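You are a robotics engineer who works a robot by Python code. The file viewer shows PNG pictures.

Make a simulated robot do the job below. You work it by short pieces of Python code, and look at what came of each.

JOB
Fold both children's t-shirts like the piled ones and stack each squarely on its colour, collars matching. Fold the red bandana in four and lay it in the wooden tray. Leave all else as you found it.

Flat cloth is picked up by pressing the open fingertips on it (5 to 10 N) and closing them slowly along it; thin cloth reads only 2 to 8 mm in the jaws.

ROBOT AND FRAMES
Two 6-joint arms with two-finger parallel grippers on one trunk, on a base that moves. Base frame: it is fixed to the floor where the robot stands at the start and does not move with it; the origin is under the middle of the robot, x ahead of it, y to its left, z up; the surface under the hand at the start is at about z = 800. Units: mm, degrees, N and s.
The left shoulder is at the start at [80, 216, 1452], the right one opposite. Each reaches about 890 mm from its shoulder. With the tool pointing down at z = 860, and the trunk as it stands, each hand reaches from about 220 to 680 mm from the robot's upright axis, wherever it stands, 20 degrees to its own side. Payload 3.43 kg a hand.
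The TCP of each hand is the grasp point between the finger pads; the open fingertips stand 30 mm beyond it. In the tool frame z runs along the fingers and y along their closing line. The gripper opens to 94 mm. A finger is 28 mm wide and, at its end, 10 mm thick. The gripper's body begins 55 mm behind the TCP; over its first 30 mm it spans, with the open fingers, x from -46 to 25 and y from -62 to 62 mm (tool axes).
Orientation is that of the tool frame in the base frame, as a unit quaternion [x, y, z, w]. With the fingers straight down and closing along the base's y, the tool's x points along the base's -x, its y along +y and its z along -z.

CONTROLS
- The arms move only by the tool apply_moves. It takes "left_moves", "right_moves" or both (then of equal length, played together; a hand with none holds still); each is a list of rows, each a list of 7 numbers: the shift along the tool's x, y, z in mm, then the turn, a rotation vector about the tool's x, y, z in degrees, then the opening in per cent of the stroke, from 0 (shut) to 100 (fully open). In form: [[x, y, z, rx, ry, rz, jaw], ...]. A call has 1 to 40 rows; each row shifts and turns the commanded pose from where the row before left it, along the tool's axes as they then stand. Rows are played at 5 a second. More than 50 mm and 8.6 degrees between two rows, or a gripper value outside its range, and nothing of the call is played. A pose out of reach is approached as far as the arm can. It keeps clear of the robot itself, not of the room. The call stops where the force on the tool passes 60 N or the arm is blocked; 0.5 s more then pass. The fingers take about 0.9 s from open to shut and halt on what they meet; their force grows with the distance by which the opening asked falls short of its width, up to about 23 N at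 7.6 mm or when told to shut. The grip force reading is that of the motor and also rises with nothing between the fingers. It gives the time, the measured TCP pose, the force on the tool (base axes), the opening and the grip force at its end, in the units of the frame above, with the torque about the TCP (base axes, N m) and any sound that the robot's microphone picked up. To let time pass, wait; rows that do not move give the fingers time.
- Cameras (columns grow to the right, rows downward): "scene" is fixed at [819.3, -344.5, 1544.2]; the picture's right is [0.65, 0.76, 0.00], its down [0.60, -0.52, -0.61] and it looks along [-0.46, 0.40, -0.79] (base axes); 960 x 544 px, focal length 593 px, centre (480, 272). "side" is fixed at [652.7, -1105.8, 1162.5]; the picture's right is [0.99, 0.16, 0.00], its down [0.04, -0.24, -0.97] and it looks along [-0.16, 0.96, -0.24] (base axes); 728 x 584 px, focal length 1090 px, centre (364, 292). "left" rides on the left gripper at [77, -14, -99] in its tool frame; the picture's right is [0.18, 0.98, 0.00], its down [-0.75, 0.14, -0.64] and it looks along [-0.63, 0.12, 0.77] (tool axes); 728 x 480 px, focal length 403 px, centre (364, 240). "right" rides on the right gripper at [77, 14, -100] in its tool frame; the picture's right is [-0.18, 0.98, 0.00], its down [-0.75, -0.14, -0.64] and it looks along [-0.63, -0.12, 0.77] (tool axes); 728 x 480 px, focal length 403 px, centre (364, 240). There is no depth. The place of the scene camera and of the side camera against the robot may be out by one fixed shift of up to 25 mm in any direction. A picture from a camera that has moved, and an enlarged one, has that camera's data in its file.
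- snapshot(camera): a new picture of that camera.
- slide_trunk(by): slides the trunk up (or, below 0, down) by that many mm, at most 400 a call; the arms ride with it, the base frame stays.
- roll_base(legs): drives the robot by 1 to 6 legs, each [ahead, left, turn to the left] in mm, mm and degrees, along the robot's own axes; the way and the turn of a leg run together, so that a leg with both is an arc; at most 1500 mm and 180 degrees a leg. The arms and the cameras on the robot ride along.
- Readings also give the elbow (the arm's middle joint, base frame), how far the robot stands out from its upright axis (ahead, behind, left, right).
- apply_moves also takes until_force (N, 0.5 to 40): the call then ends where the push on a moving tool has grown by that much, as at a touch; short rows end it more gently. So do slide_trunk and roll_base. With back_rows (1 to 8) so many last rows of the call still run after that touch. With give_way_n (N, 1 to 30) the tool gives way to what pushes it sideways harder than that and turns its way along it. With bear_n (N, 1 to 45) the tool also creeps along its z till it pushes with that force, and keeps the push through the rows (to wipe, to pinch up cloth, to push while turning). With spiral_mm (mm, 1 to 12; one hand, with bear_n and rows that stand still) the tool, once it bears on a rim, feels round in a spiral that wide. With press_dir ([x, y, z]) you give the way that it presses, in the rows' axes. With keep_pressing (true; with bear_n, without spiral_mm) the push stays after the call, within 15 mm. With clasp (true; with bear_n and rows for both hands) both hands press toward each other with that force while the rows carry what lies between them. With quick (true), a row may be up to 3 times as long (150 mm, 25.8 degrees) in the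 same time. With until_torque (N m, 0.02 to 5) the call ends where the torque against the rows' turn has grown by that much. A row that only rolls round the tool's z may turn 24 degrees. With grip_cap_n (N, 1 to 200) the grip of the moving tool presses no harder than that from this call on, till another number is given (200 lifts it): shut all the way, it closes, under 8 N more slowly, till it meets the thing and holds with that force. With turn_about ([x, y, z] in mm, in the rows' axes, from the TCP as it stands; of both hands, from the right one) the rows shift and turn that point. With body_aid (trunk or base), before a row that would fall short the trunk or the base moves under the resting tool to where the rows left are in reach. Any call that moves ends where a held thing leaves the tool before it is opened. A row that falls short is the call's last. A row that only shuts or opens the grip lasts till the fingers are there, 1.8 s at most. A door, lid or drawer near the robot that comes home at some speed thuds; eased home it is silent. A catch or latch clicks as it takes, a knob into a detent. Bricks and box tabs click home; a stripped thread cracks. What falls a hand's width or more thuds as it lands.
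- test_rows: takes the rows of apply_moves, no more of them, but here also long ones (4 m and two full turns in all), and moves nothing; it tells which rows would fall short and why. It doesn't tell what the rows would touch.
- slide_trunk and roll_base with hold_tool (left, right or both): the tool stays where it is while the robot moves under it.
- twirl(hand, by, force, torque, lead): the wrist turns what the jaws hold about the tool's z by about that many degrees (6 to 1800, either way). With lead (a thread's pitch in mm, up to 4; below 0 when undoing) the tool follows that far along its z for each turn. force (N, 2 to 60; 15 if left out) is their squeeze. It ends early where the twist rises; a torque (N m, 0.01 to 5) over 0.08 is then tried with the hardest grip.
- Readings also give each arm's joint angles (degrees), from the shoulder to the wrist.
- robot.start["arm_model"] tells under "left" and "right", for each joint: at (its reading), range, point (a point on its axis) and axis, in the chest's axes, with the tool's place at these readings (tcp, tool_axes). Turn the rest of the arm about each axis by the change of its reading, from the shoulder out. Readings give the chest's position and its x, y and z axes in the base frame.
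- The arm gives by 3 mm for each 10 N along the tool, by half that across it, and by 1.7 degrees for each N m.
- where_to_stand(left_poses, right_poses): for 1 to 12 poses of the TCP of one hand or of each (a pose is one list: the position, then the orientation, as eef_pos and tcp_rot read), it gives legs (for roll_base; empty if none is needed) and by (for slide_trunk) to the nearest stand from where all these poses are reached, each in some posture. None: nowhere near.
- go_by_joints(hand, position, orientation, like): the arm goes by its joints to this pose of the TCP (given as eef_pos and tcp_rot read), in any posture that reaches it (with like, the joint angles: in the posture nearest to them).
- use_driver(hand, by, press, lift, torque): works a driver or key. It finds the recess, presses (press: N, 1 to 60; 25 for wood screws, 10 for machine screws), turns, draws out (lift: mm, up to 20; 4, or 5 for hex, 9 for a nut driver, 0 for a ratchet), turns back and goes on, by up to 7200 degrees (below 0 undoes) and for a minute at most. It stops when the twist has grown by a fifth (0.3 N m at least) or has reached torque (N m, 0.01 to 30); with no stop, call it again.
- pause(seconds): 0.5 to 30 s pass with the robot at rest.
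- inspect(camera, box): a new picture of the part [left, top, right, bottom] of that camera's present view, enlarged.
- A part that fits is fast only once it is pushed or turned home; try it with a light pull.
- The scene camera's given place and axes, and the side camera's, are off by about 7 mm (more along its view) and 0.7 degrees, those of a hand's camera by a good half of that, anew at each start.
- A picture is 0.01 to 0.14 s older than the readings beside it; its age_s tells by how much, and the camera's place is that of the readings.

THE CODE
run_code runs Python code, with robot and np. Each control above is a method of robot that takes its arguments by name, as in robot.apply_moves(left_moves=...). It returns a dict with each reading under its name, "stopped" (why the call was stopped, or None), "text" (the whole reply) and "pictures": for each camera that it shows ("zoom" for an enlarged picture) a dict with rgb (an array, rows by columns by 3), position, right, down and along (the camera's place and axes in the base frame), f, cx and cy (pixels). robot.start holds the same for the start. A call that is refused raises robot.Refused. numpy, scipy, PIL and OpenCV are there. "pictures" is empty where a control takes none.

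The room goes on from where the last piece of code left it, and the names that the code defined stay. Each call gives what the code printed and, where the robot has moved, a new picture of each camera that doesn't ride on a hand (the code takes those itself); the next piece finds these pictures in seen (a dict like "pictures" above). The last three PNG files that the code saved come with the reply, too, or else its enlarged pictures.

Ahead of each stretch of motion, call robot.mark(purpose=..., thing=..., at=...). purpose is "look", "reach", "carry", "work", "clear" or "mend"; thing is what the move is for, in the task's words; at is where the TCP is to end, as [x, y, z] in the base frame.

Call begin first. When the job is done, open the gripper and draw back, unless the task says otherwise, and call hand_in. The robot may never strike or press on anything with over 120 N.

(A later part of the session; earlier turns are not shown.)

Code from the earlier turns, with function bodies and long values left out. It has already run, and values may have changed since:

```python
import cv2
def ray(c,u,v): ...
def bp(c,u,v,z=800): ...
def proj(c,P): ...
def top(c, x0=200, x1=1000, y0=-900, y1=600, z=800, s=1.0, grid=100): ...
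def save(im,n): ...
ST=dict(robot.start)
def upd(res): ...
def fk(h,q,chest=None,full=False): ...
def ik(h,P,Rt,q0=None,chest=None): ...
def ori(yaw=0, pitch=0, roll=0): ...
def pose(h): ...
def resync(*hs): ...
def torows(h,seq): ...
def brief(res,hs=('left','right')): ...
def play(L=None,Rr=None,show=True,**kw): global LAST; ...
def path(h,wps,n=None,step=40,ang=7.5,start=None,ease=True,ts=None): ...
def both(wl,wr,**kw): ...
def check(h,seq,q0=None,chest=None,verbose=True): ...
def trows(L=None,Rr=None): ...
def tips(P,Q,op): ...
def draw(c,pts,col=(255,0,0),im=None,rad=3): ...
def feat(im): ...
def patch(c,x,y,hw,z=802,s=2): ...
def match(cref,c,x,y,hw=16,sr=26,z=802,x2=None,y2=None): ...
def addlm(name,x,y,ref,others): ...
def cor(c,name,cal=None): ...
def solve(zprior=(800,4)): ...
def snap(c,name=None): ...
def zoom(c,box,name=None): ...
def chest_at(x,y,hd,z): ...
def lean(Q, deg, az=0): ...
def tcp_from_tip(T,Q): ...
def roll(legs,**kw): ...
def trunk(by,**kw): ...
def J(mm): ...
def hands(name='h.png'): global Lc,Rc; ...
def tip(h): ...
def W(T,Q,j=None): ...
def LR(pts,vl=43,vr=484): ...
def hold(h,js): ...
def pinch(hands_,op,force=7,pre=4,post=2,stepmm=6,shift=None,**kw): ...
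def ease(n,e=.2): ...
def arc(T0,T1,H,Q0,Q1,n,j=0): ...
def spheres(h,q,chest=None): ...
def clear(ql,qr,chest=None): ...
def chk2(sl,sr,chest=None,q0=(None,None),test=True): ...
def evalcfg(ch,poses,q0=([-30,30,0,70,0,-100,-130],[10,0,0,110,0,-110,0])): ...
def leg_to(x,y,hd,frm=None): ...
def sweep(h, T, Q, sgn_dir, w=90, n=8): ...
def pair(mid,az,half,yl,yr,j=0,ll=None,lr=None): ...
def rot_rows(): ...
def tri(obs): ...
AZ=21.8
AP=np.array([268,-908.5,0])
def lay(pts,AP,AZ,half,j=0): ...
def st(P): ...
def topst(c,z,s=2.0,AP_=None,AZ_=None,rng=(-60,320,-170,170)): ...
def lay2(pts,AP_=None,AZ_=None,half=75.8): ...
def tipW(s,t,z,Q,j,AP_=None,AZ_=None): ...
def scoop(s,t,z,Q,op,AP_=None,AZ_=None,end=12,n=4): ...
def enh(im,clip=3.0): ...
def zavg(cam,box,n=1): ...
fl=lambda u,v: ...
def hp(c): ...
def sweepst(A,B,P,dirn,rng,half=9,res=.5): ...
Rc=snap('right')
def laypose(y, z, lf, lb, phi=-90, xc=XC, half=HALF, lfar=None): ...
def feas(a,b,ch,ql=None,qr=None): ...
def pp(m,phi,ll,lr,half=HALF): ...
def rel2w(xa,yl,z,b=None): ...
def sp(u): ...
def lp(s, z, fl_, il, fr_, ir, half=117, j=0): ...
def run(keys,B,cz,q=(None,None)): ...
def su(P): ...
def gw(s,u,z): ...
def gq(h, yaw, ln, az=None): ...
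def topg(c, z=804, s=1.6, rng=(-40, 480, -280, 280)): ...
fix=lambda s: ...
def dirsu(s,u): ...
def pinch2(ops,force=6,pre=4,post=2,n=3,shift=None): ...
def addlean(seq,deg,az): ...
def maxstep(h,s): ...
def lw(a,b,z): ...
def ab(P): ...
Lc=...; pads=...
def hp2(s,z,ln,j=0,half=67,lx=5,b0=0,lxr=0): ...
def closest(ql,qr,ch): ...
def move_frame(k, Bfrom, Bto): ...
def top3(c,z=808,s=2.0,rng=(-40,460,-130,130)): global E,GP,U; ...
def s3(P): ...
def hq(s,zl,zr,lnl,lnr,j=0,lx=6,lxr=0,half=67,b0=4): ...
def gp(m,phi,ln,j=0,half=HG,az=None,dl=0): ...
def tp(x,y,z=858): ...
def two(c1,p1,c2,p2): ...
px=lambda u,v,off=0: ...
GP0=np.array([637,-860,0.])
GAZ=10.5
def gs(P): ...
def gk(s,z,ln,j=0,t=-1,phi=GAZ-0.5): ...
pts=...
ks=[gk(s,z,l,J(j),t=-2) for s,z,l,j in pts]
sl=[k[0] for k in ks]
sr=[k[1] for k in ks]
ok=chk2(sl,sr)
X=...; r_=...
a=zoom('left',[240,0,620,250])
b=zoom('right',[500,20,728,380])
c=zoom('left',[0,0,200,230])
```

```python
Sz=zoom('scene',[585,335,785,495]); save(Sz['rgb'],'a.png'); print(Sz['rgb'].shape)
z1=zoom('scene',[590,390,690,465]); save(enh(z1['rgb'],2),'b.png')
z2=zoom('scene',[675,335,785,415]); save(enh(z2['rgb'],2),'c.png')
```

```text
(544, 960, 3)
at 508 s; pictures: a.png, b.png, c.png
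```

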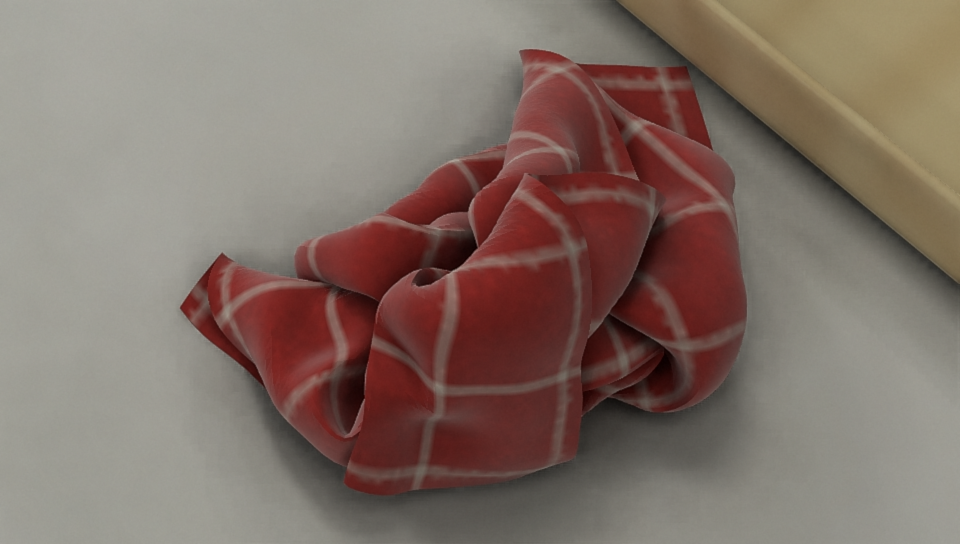

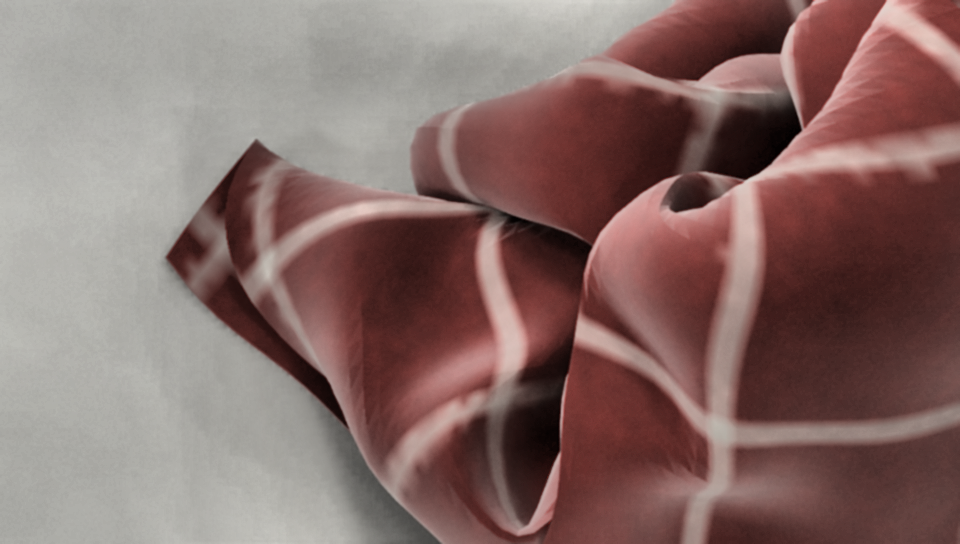

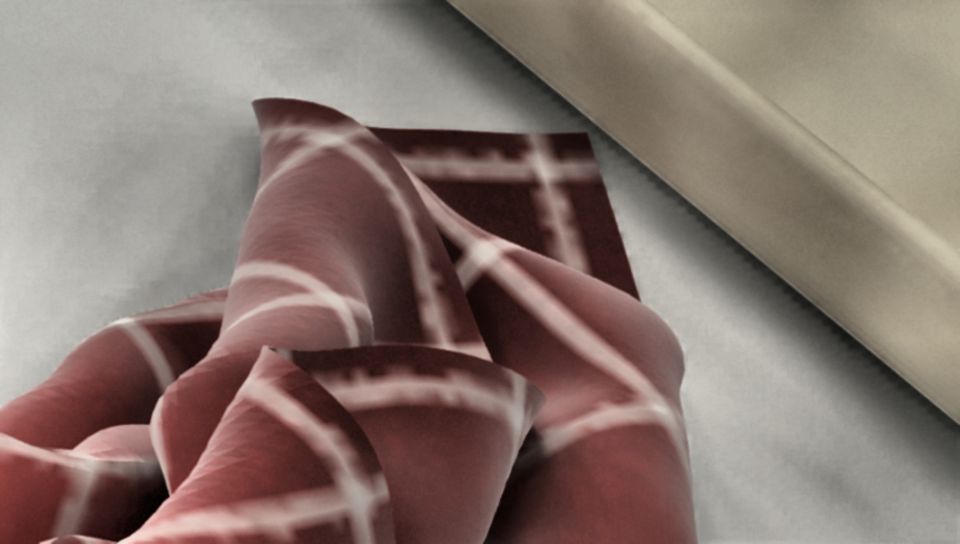

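```python
b=zoom('right',[560,130,728,360]); save(enh(b['rgb'],2),'b.png')
save(np.hstack([topst(Lc,880,2.0,AP,AZ,(60,320,-170,170)),topst(Rc,880,2.0,AP,AZ,(60,320,-170,170))]),'t.png')
import glob,os
print(sorted([(round(os.path.getmtime(f)),f) for f in glob.glob('*.png')])[-40:])
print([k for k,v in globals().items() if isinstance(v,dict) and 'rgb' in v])
```

```text
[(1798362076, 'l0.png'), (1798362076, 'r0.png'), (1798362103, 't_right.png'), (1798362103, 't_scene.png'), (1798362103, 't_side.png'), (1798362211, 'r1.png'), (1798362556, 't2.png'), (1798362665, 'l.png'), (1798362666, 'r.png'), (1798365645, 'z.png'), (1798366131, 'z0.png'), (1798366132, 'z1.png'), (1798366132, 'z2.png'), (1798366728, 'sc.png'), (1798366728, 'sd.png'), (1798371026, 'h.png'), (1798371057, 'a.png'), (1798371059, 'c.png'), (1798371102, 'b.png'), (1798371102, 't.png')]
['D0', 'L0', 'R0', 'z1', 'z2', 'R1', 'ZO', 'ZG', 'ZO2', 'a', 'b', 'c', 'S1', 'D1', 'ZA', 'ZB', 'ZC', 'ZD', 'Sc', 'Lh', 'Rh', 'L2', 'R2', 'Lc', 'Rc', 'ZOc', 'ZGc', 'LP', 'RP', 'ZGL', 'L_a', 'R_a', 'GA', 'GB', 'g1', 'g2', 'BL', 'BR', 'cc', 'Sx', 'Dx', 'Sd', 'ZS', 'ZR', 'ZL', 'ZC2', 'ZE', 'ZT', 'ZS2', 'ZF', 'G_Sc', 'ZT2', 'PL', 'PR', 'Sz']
at 508 s; pictures: b.png, t.png
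```

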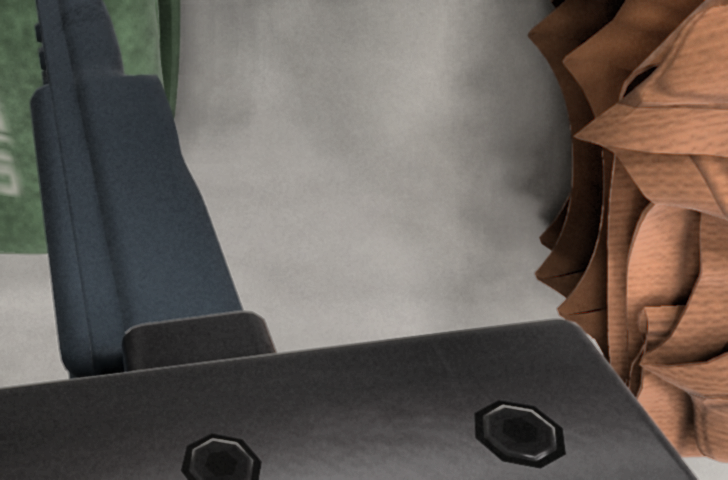

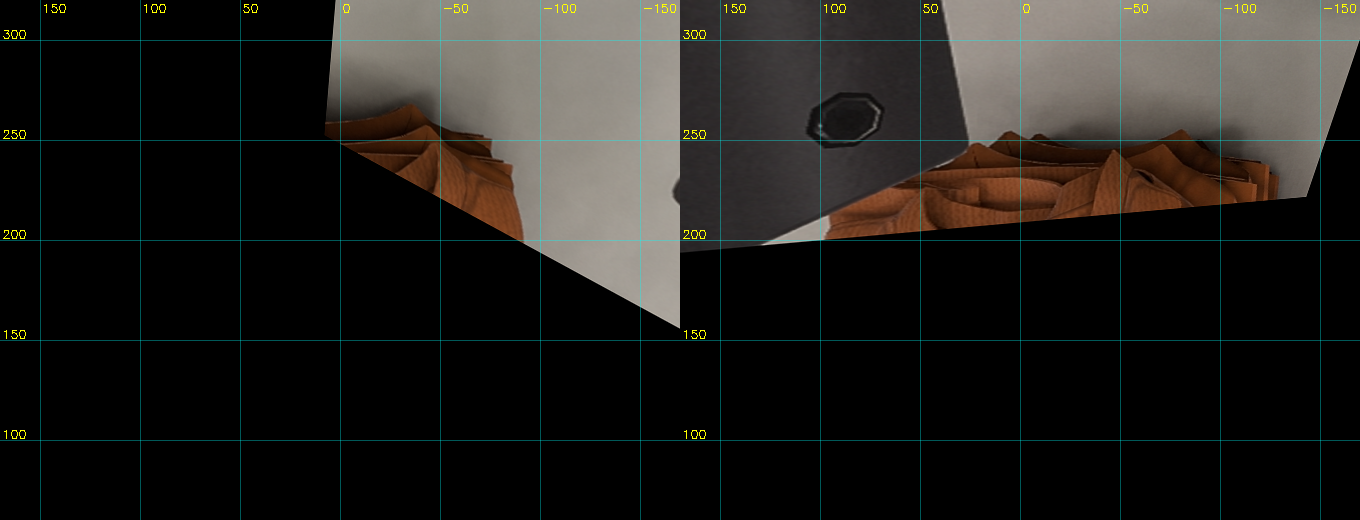

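```python
resync()
print({k:v for k,v in ST.items() if 'stand' in k or 'out' in k or 'robot' in k})
hd=ST['robot x, y, heading'][2]
kl,kr=gp(rel2w(440,0,1030),hd,15,J(34),half=150)
sl,sr=both([kl],[kr],step=40)
print(len(sl),maxstep('left',sl),maxstep('right',sr))
ok=chk2(sl,sr); print(ok)
if ok:
    robot.mark(purpose='clear',thing='green t-shirt',at=[float(v) for v in (sl[-1][0]+sr[-1][0])/2])
    play(sl,sr); hands('h.png')
    save(np.hstack([topst(Lc,880,2.0,AP,AZ,(-40,300,-170,170)),topst(Rc,880,2.0,AP,AZ,(-40,300,-170,170))]),'t.png')
    Dz=zoom('side',[540,255,720,400]); save(enh(Dz['rgb'],2),'a.png')
```

```text
{'robot x, y, heading': [-18.3, -767.1, -5.0], 'stands out': [700.0, 380.0, 320.0, 380.0], "right joints allow a turn about the tool's z of": [260.0, -70.0], "left joints allow a turn about the tool's z of": [110.0, -220.0]}
7 (np.float64(44.0), np.float64(3.0)) (np.float64(44.3), np.float64(2.8))
left n 7 worst 0.0 min [ -23.   -0.    0.   81.  -12. -114.  -79.] max [-13.  29.   0. 129.  -3. -94. -55.] maxstep 10.6
right n 7 worst 0.0 min [ -12.   -1.    0.   82.   -3. -114.  -93.] max [-10.  28.   0. 129.   1. -90. -79.] maxstep 10.2
clearance min 34 at 0 end 196
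every row is in reach
True
t 510.7 stopped: None
  left [ 425.3 -653.7 1059.2] z-ax [ 0.26 -0.02 -0.97] y-ax [ 0.96 -0.09  0.26] F [0.6, 0.0, -0.2] open 34.2 grip 0.0 q [-12.2, -0.3, 0.0, 128.6, -3.2, -113.7, -80.1] err [-0.1  1.6  0.2]
  right [ 398.4 -955.2 1059.9] z-ax [ 0.26 -0.02 -0.97] y-ax [-0.96  0.08 -0.26] F [-0.5, 0.3, -0.5] open 32.3 grip 0.1 q [-12.0, -0.6, 0.0, 129.1, -3.4, -113.8, -79.6] err [-0.8 -1.   0.9]
at 511 s; pictures: scene, side, h.png, t.png, a.png
```

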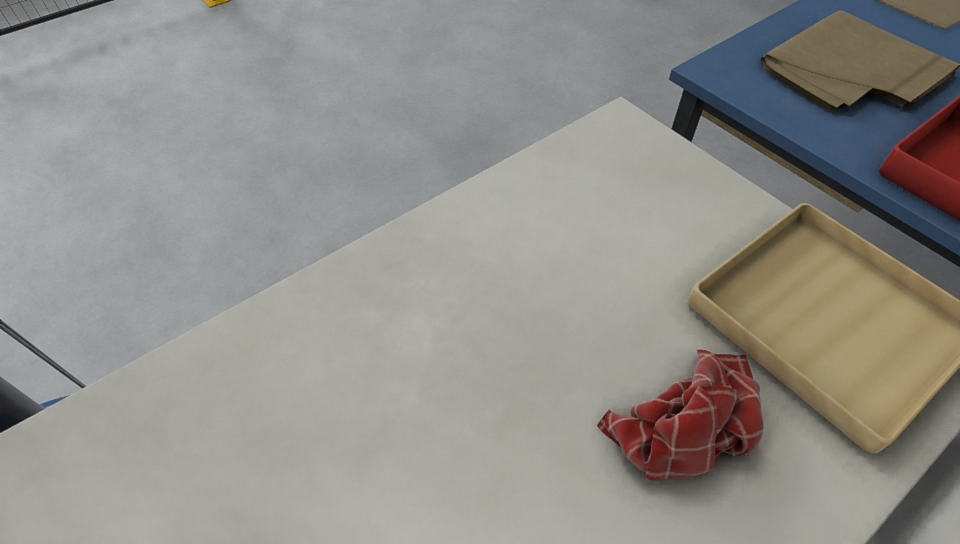

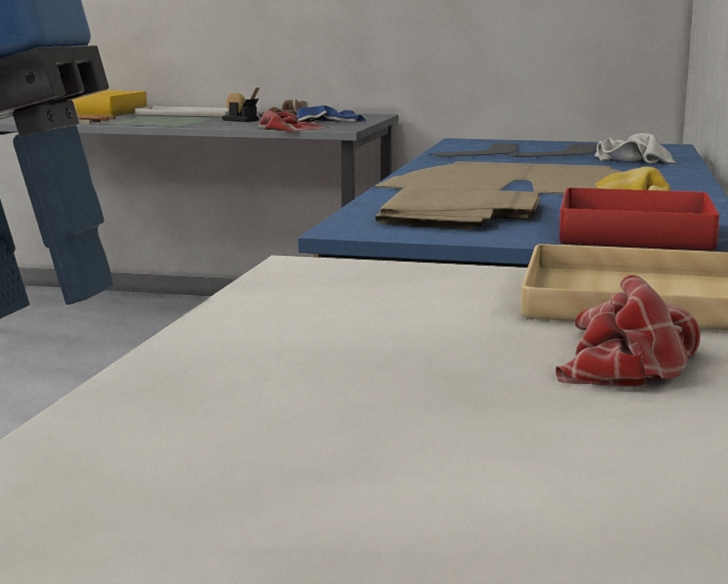

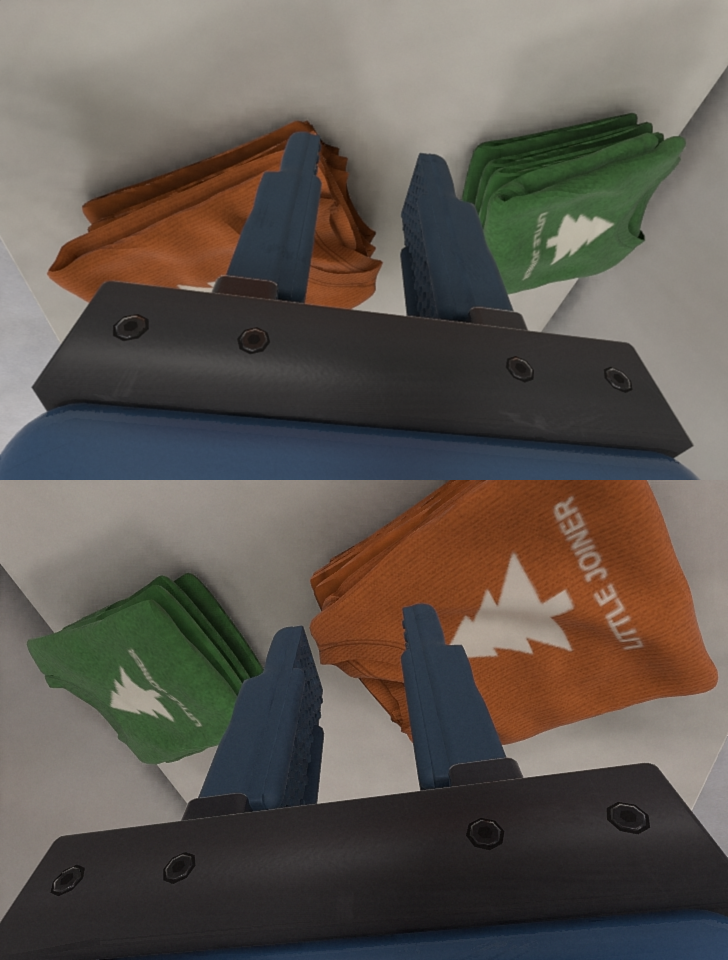

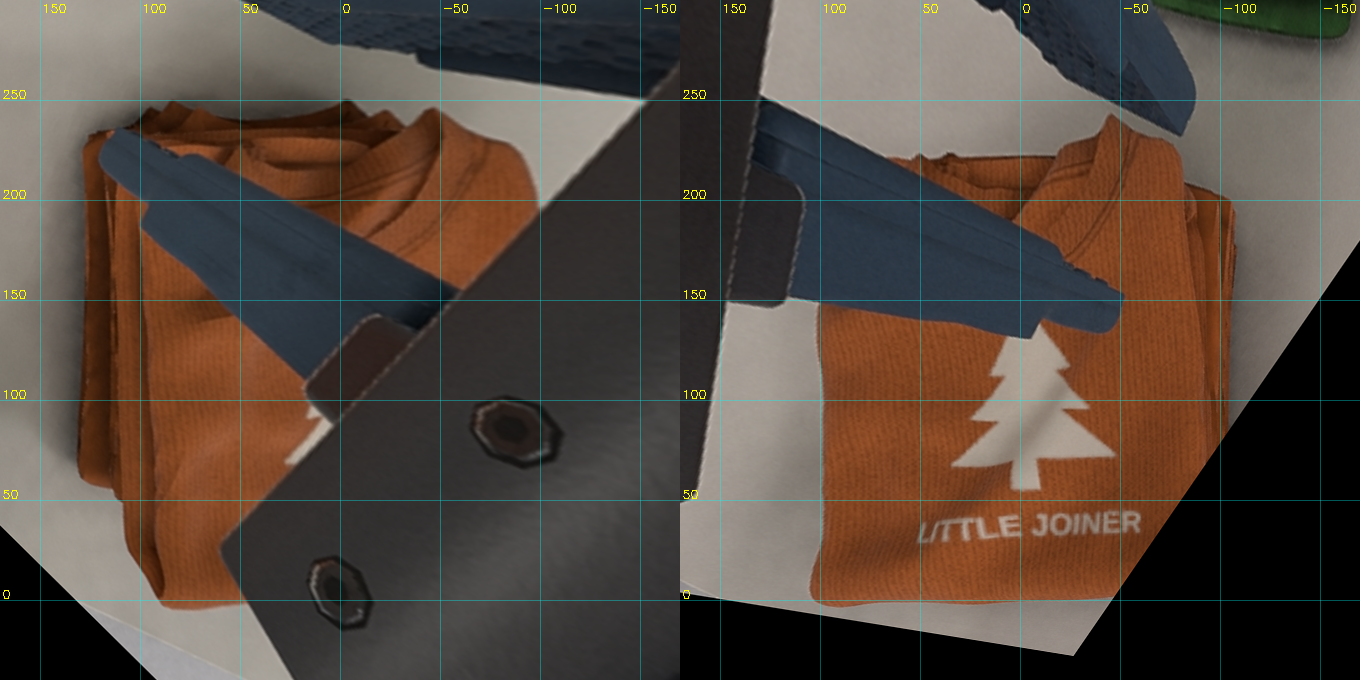

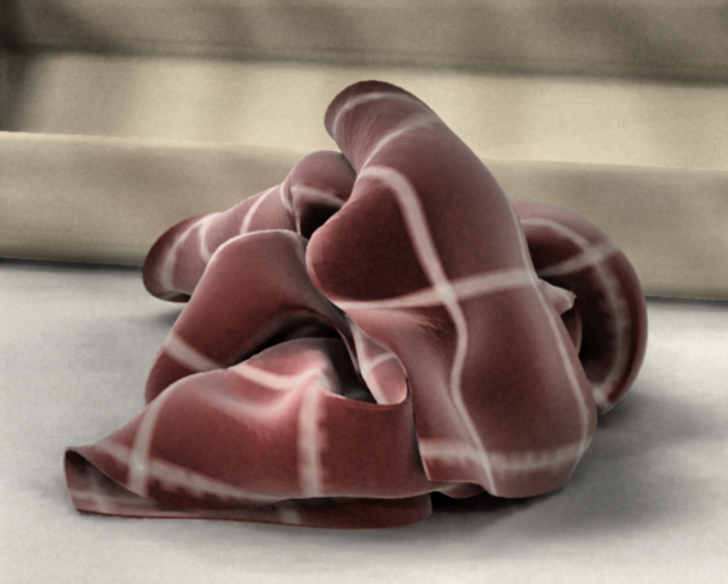

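```python
Sz=zoom('scene',[585,335,785,495])
for nm,a,b in [('A',(180,308),(78,513)),('Afold',(222,253),(66,448)),('D',(575,458),(555,488)),('Dleft',(345,485),(425,478)),('C',(520,50),(143,275)),('top',(527,175),(345,88))]:
    print(nm,*tri([(Sz,a),(Dz,b)]))
print('B',bp(Sz,690,67,803).round(0),'C@z',[bp(Sz,520,50,z).round(0) for z in (803,820,840)])
def epi(c1,uv,c2,zs=range(800,901,10)):
    return [(z,proj(c2,bp(c1,*uv,z)).round(0)) for z in zs]
im=enh(Dz['rgb'],2).copy()
for nm,uv,col in [('A',(180,308),(0,255,0)),('D',(575,458),(255,255,0)),('C',(520,50),(0,255,255)),('B',(690,67),(255,0,255)),('E',(655,190),(255,255,255))]:
    for z,p in epi(Sz,uv,Dz):
        cv2.circle(im,tuple(int(v) for v in p),2,col,-1)
        if z%20==0: cv2.putText(im,nm+str(z),(int(p[0])+4,int(p[1])),0,.35,col,1)
save(im,'a.png')
Sc=snap('scene'); Sd=snap('side')
Tz=zoom('scene',[670,190,960,470]); save(enh(Tz['rgb'],2),'b.png')
Td=zoom('side',[505,220,728,340]); save(enh(Td['rgb'],2),'c.png')
```

```text
A [674.7 -29.6 799. ] [0.2 0.2]
Afold [671.8  -4.9 808.2] [0.1 0.1]
D [804.   41.4 789.4] [3.7 3.7]
Dleft [759.3 -42.3 816.9] [1.1 1.1]
C [694.  150.4 813.5] [0.5 0.5]
top [739.6  56.6 892.7] [1.2 1.2]
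B [742. 203. 803.] C@z [array([692., 158., 803.]), array([695., 146., 820.]), array([698., 132., 840.])]
at 511 s; pictures: a.png, b.png, c.png
```

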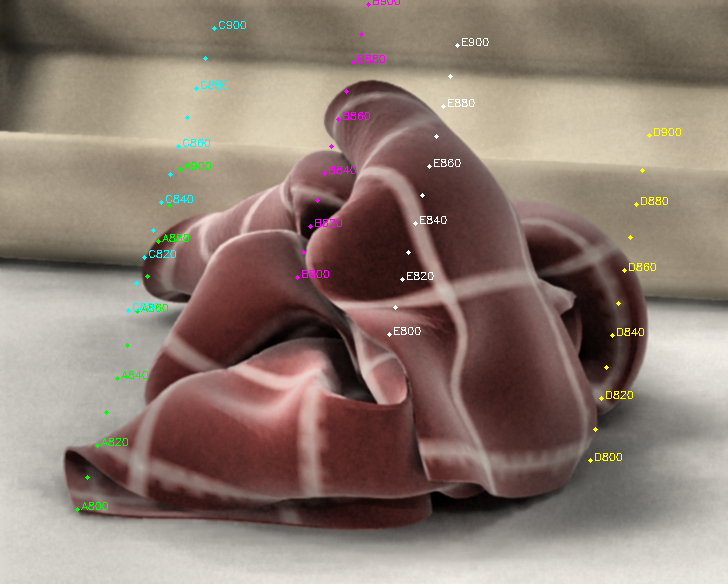

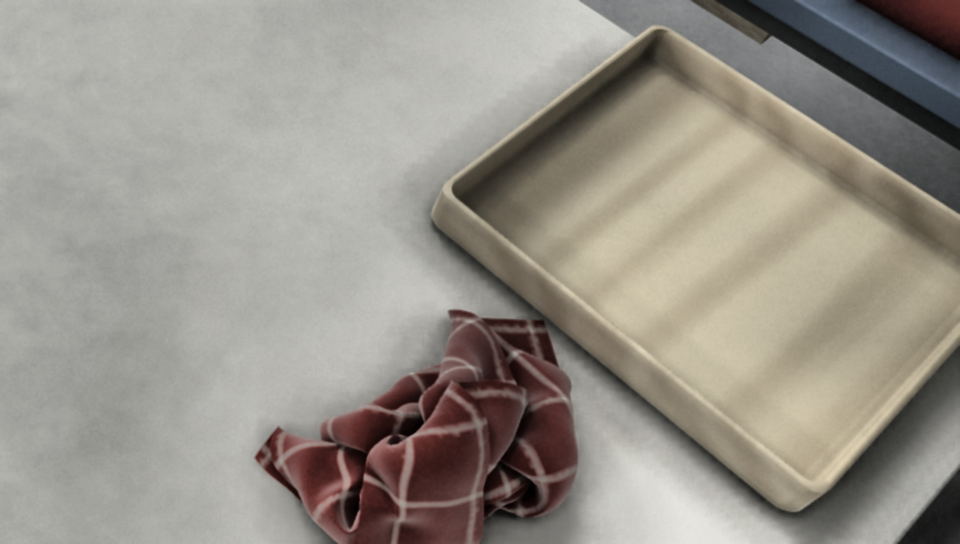

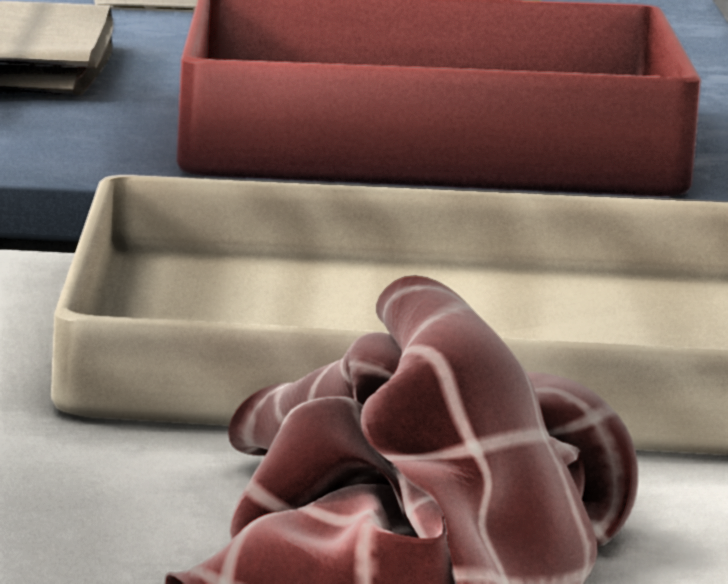

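```python
for nm,a,b in [('rim NR',(445,184),(60,314)),('rim NL',(655,27),(112,177)),('base NR',(432,216),(54,408))]:
    print(nm,*tri([(Tz,a),(Td,b)]))
save(np.hstack([top(Sc,560,1020,150,600,z=843,s=1.5,grid=50),top(Sc,560,1020,150,600,z=806,s=1.5,grid=50)]),'t.png')
save(top(Sz,620,880,-90,250,z=815,s=3,grid=50),'a.png')
```

```text
rim NR [631.3 219.6 838.5] [0.8 0.8]
rim NL [648.2 479.  841. ] [1.2 1.2]
base NR [632.  217.5 801.7] [0.7 0.7]
at 511 s; pictures: t.png, a.png
```

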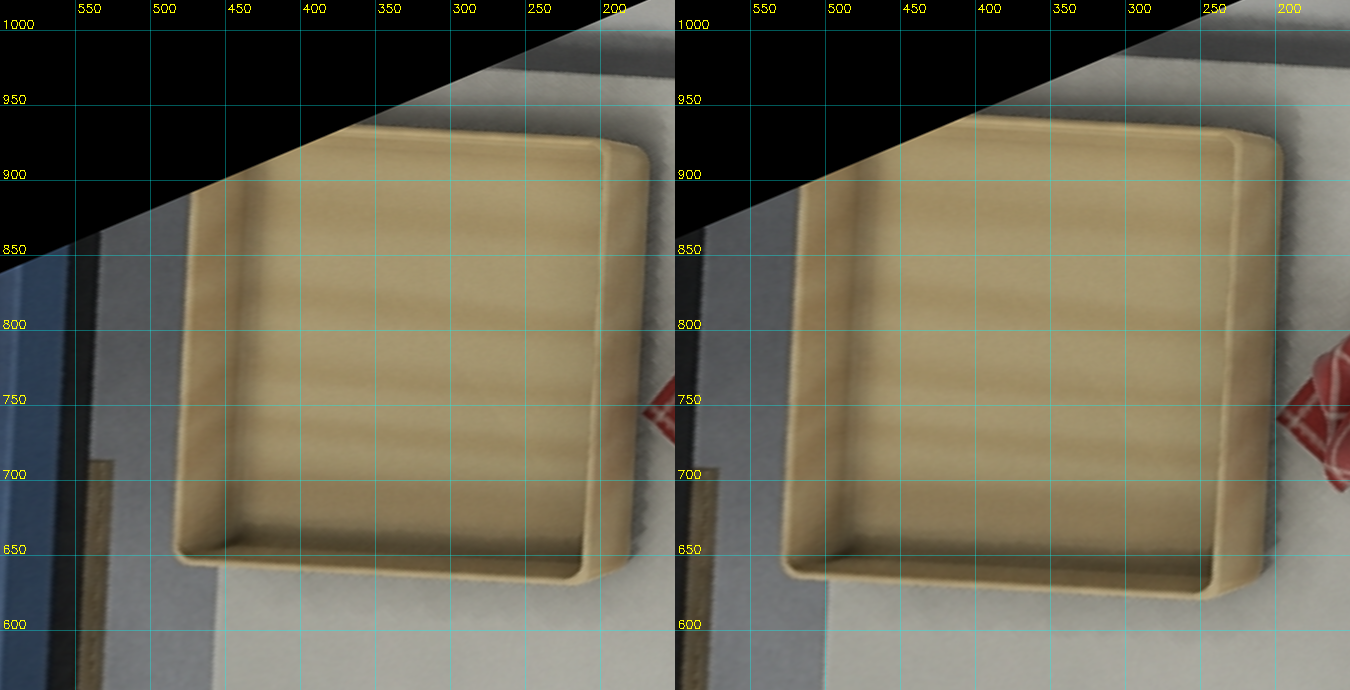

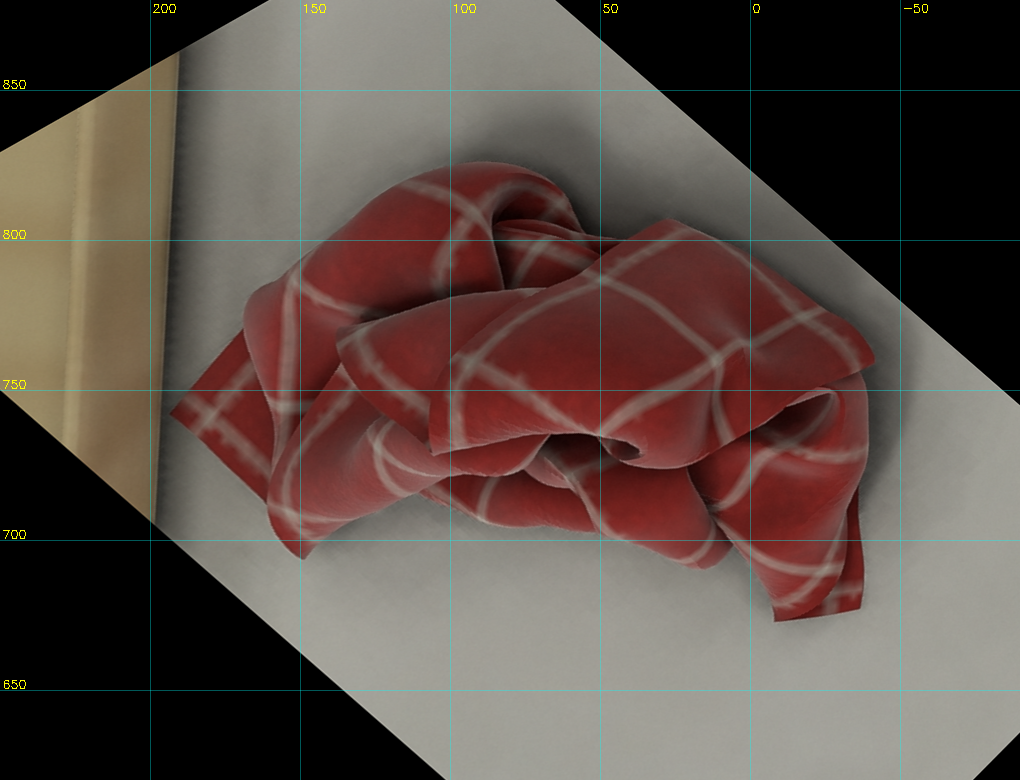

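```python
lg=leg_to(42,60,-3); print(lg)
robot.mark(purpose='reach',thing='red bandana',at=[490,180,1060])
roll([lg]); hands('h.png')
print(tip('left'),tip('right'))
```

```text
[2.457657569218857, 829.3336456079262, 2.0]
None [38.6, 54.3, -2.9] [40.3, 49.7, 1451.9]
[ 488.73037517  175.69909892 1030.21741216] [ 470.36945161 -126.33198595 1030.52675355]
at 516 s; pictures: scene, side, h.png
```

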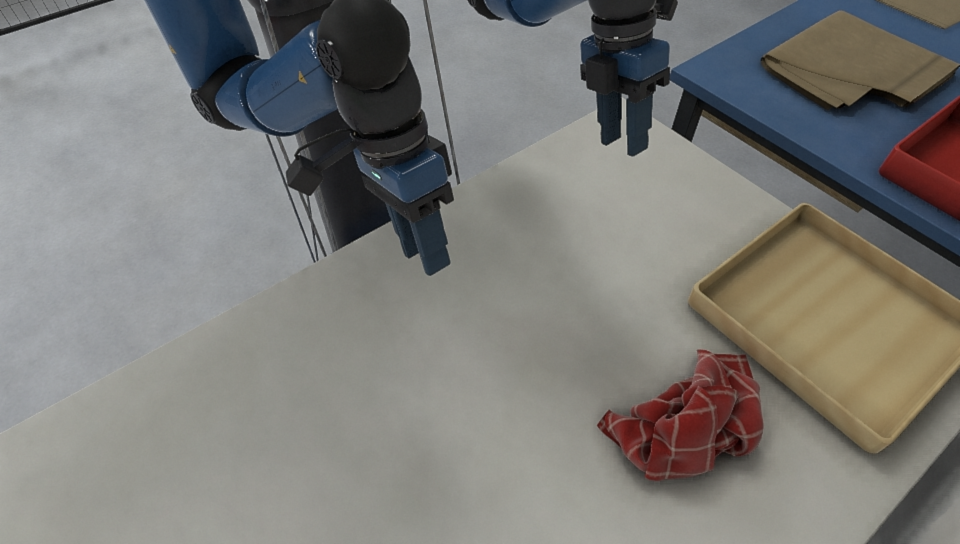

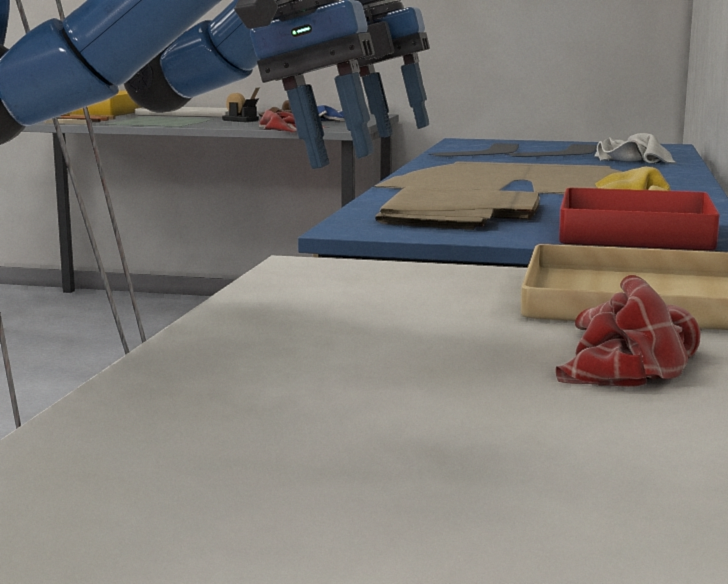

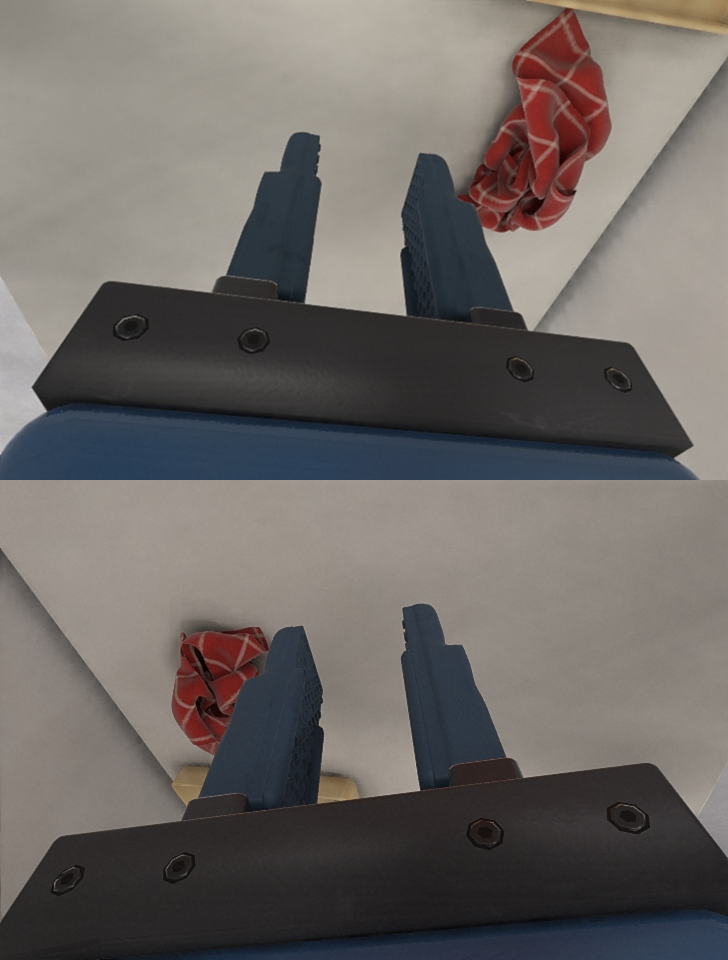

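```python
BLz=zoom('left',[440,0,640,245]); save(enh(BLz['rgb'],2),'a.png')
BL2=zoom('left',[490,0,630,130]); save(enh(BL2['rgb'],2),'b.png')
BRz=zoom('right',[155,130,295,280]); save(enh(BRz['rgb'],2),'c.png')
```

```text
at 516 s; pictures: a.png, b.png, c.png
```

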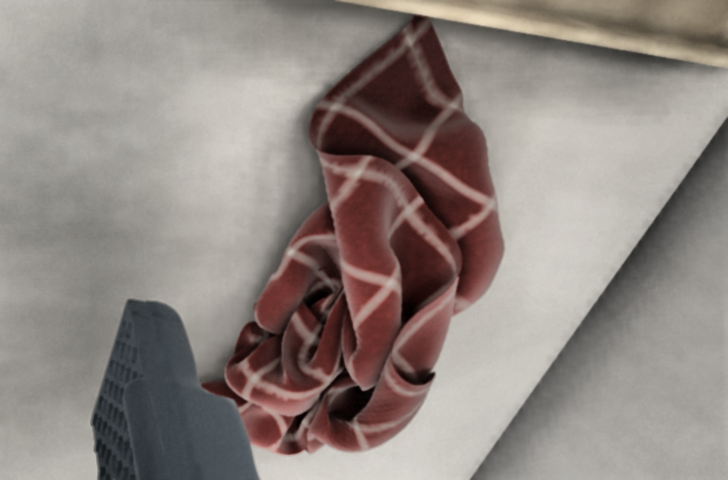

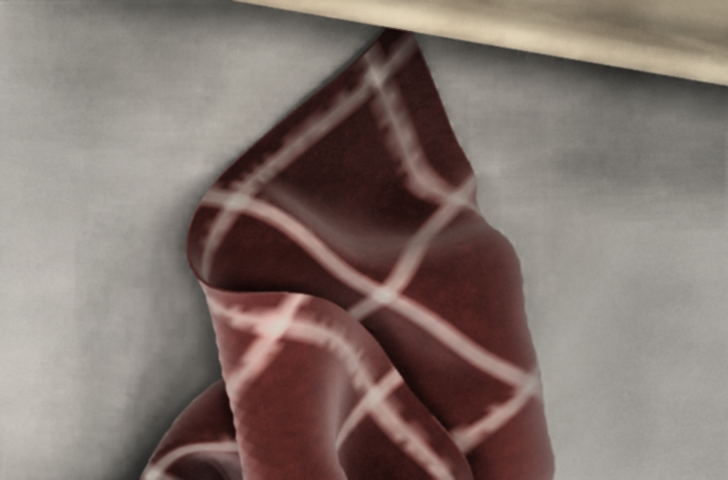

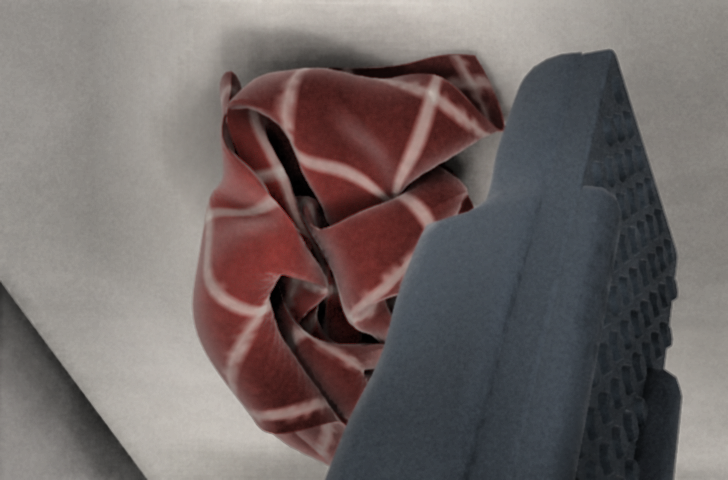

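```python
Bz=zoom('scene',[685,338,775,398]); save(enh(top(Bz,680,800,130,230,z=803,s=7,grid=10),2),'a.png')
save(enh(top(BL2,680,800,130,230,z=803,s=7,grid=10),2),'b.png')
x,y,hd=ST['robot x, y, heading']
for cz in (1452,1410,1370):
    for ln in (6,12):
        k=W([722,178,805],gq('left',-44,ln))
        q,e=ik('left',k[0],k[1],np.array(ST['left_joint angles'],float),chest_at(x,y,hd,cz)); print(cz,ln,round(e,1),np.round(q))
```

```text
1452 6 22.3 [  -4.   48.    0.   12.    4.  -52. -129.]
1452 12 12.1 [  -3.   47.    0.   12.   10.  -49. -134.]
1410 6 3.4 [  -4.   51.    0.   12.    4.  -59. -129.]
1410 12 0.0 [  -3.   41.    0.   32.    8.  -64. -132.]
1370 6 0.0 [  -4.   43.    0.   38.    4.  -76. -128.]
1370 12 0.0 [  -3.   37.    0.   47.    8.  -75. -130.]
at 516 s; pictures: a.png, b.png
```

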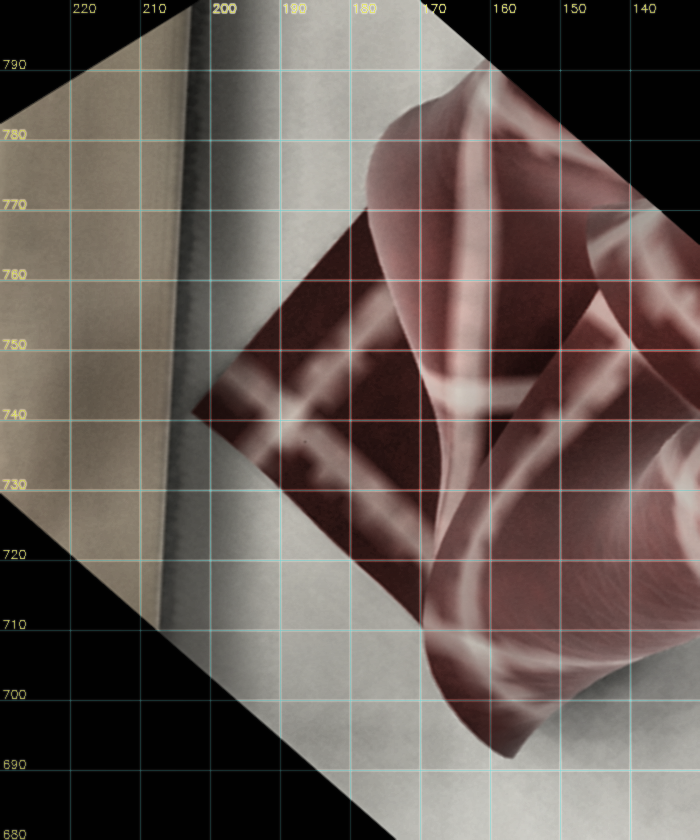

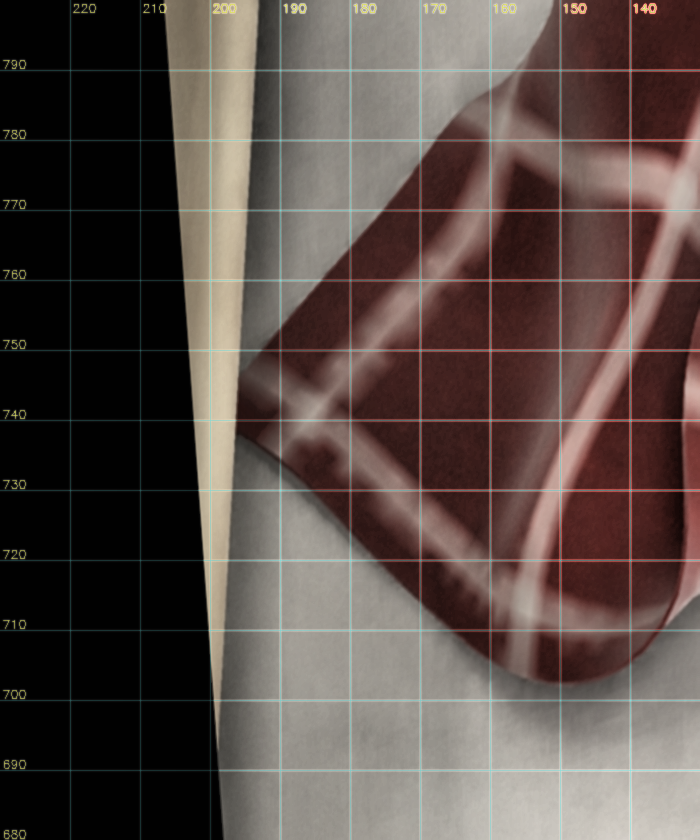

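```python
Bt=np.array([741.5,200.5,0]); e1=np.array([-0.70,-0.714,0]); n1=np.array([0.714,-0.70,0])
op=27
Tg=Bt+e1*33+n1*(op/2-3)+[0,0,806]; QB=gq('left',-42,6)
print(Tg)
robot.mark(purpose='reach',thing='red bandana',at=[float(v) for v in tcp_from_tip(Tg,QB)])
trunk(-87)
sl=path('left',[W(Tg+[-60,-5,115],gq('left',-35,9),J(op)),W(Tg+[-6,3,62],QB,J(op))],step=40)
print(check('left',sl)[0],maxstep('left',sl))
play(sl,None); Lc=snap('left')
a=pads(Lc,Tg-[0,0,4],QB,op); save(cv2.resize(a,None,fx=1.5,fy=1.5),'a.png')
save(enh(top(Lc,680,800,130,230,z=803,s=7,grid=10),2),'b.png')
```

```text
[725.897 169.588 806.   ]
None [40.5, 51.2, 1364.9] [481.6, 177.3, 972.4] [463.1, -124.9, 973.0]
left n 7 worst 0.0 min [ -11.    3.    0.   58.   -2. -114. -124.] max [ -4.  39.   0. 125.   4. -91. -83.] maxstep 15.4
8.437235119239779e-11 (np.float64(47.7), np.float64(8.2))
t 519.4 stopped: None
  left [716.7 174.8 898. ] z-ax [ 0.07 -0.07 -0.99] y-ax [ 0.74 -0.67  0.1 ] F [0.6, -1.2, 1.9] open 28.2 grip 0.0 q [-4.2, 38.4, 0.0, 57.8, 3.4, -91.4, -124.5] err [-0.9  0.1  0.2]
at 519 s; pictures: scene, side, a.png, b.png
```

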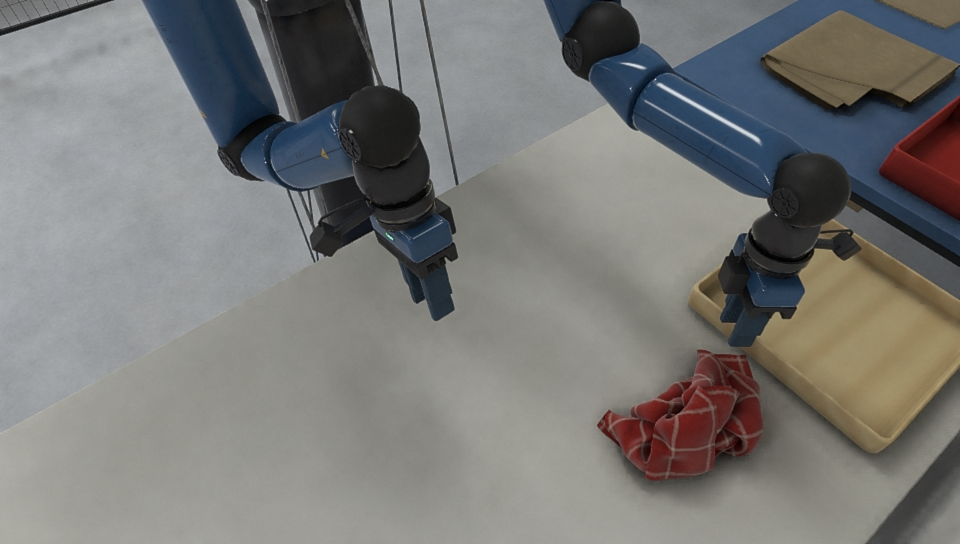

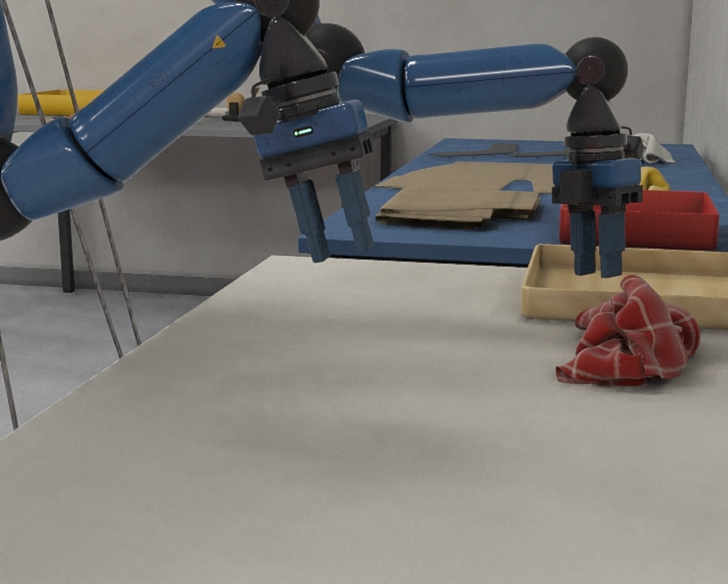

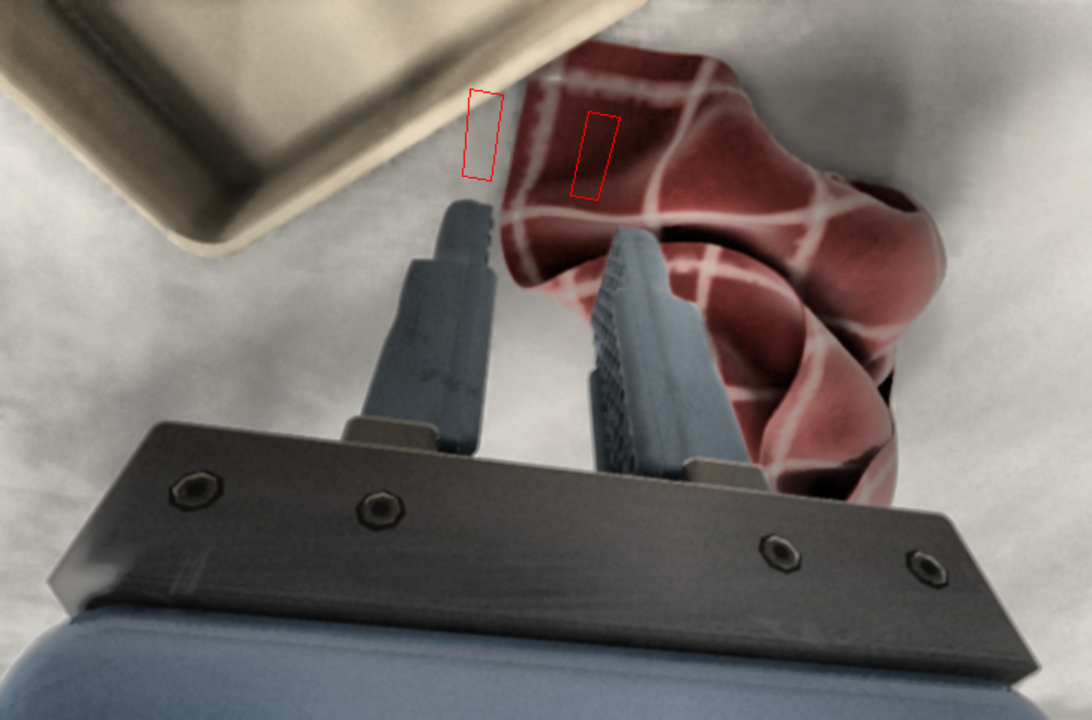

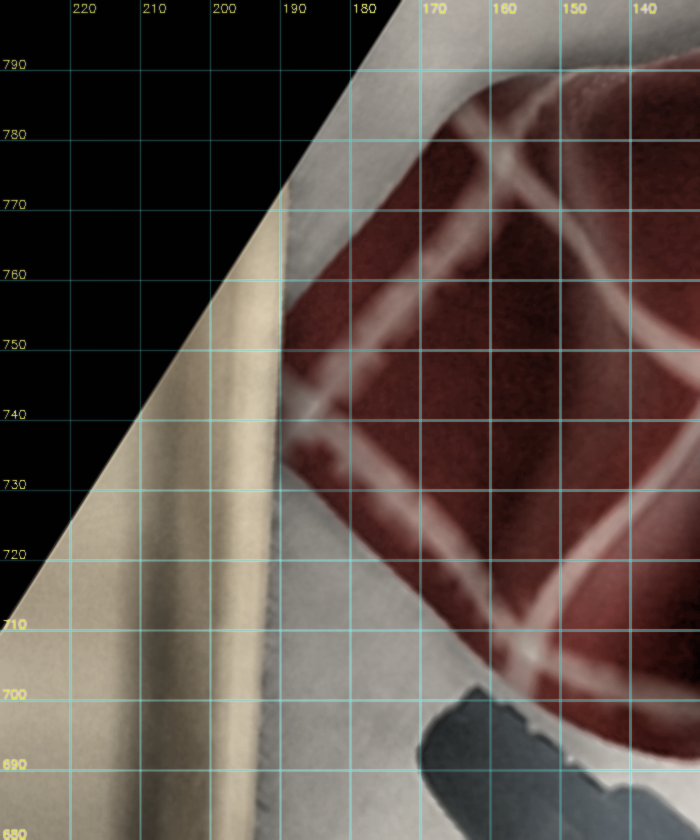

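```python
print(np.round(Lc['position']))
for uv in [(480,112),(400,157),(300,212),(600,30)]:
    print(bp(Lc,uv[0]/1.5,uv[1]/1.5,838).round(1))
for zz,hw,th in [(0,14,10),(25,16,15),(40,16,18)]:
    print(zz,[ (Tg-[0,0,4]+QB.apply([sx*hw,sy*(op/2+th),-zz])).round(0) for sx in(-1,1) for sy in (-1,)])
```

```text
[751. 245. 995.]
[723.2 199.7 838. ]
[699.2 201.8 838. ]
[667.1 204.9 838. ]
[757.7 199.6 838. ]
0 [array([699., 175., 800.]), array([718., 196., 800.])]
25 [array([692., 178., 824.]), array([714., 202., 824.])]
40 [array([689., 181., 838.]), array([710., 205., 838.])]
at 519 s; pictures: none, as the robot has not moved
```

```python
Tg=Bt+e1*37+n1*(op/2-1.5)+[0,0,806]; QB=gq('left',-42,4.5,az=-15)
for zz,hw,th in [(0,14,10),(25,16,15),(40,16,18)]:
    print(zz,(Tg-[0,0,4]+QB.apply([hw,-(op/2+th),-zz])).round(0))
resync('left')
sl=path('left',[W(Tg+[0,-1,30],QB,J(op)),W(Tg,QB,J(op))],step=18)
robot.mark(purpose='reach',thing='red bandana',at=[float(v) for v in sl[-1][0]])
r=play(sl,None)
if not r['stopped'] and np.linalg.norm(ST['left_wrist_force'])<8:
    cdir=np.array([np.cos(np.radians(-42)),np.sin(np.radians(-42)),0])
    pinch2({'left':op},force=6,shift={'left':cdir*op/2})
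Lc=snap('left'); save(enh(Lc['rgb'],2),'a.png'); print(tip('left'))
```

```text
0 [716. 192. 801.]
25 [712. 197. 826.]
40 [708. 199. 840.]
t 520.7 stopped: None
  left [721.9 166.  835.4] z-ax [ 0.08 -0.02 -1.  ] y-ax [ 0.74 -0.67  0.07] F [0.2, -0.1, 0.3] open 28.2 grip 0.0 q [-6.0, 42.5, 0.0, 39.2, 0.4, -76.9, -123.0] err [ 0.  -0.3 -0.5]
t 523.1 stopped: None
  left [733.7 156.7 832.9] z-ax [ 0.08 -0.02 -1.  ] y-ax [ 0.74 -0.67  0.07] F [-1.3, 0.9, 6.4] open 7.7 grip 3.3 q [-6.6, 48.8, 0.0, 26.4, 0.4, -70.4, -122.4] err [ 1.8 -0.6 -3. ]
[736.08606946 156.05530769 803.00198929]
at 523 s; pictures: scene, side, a.png
```

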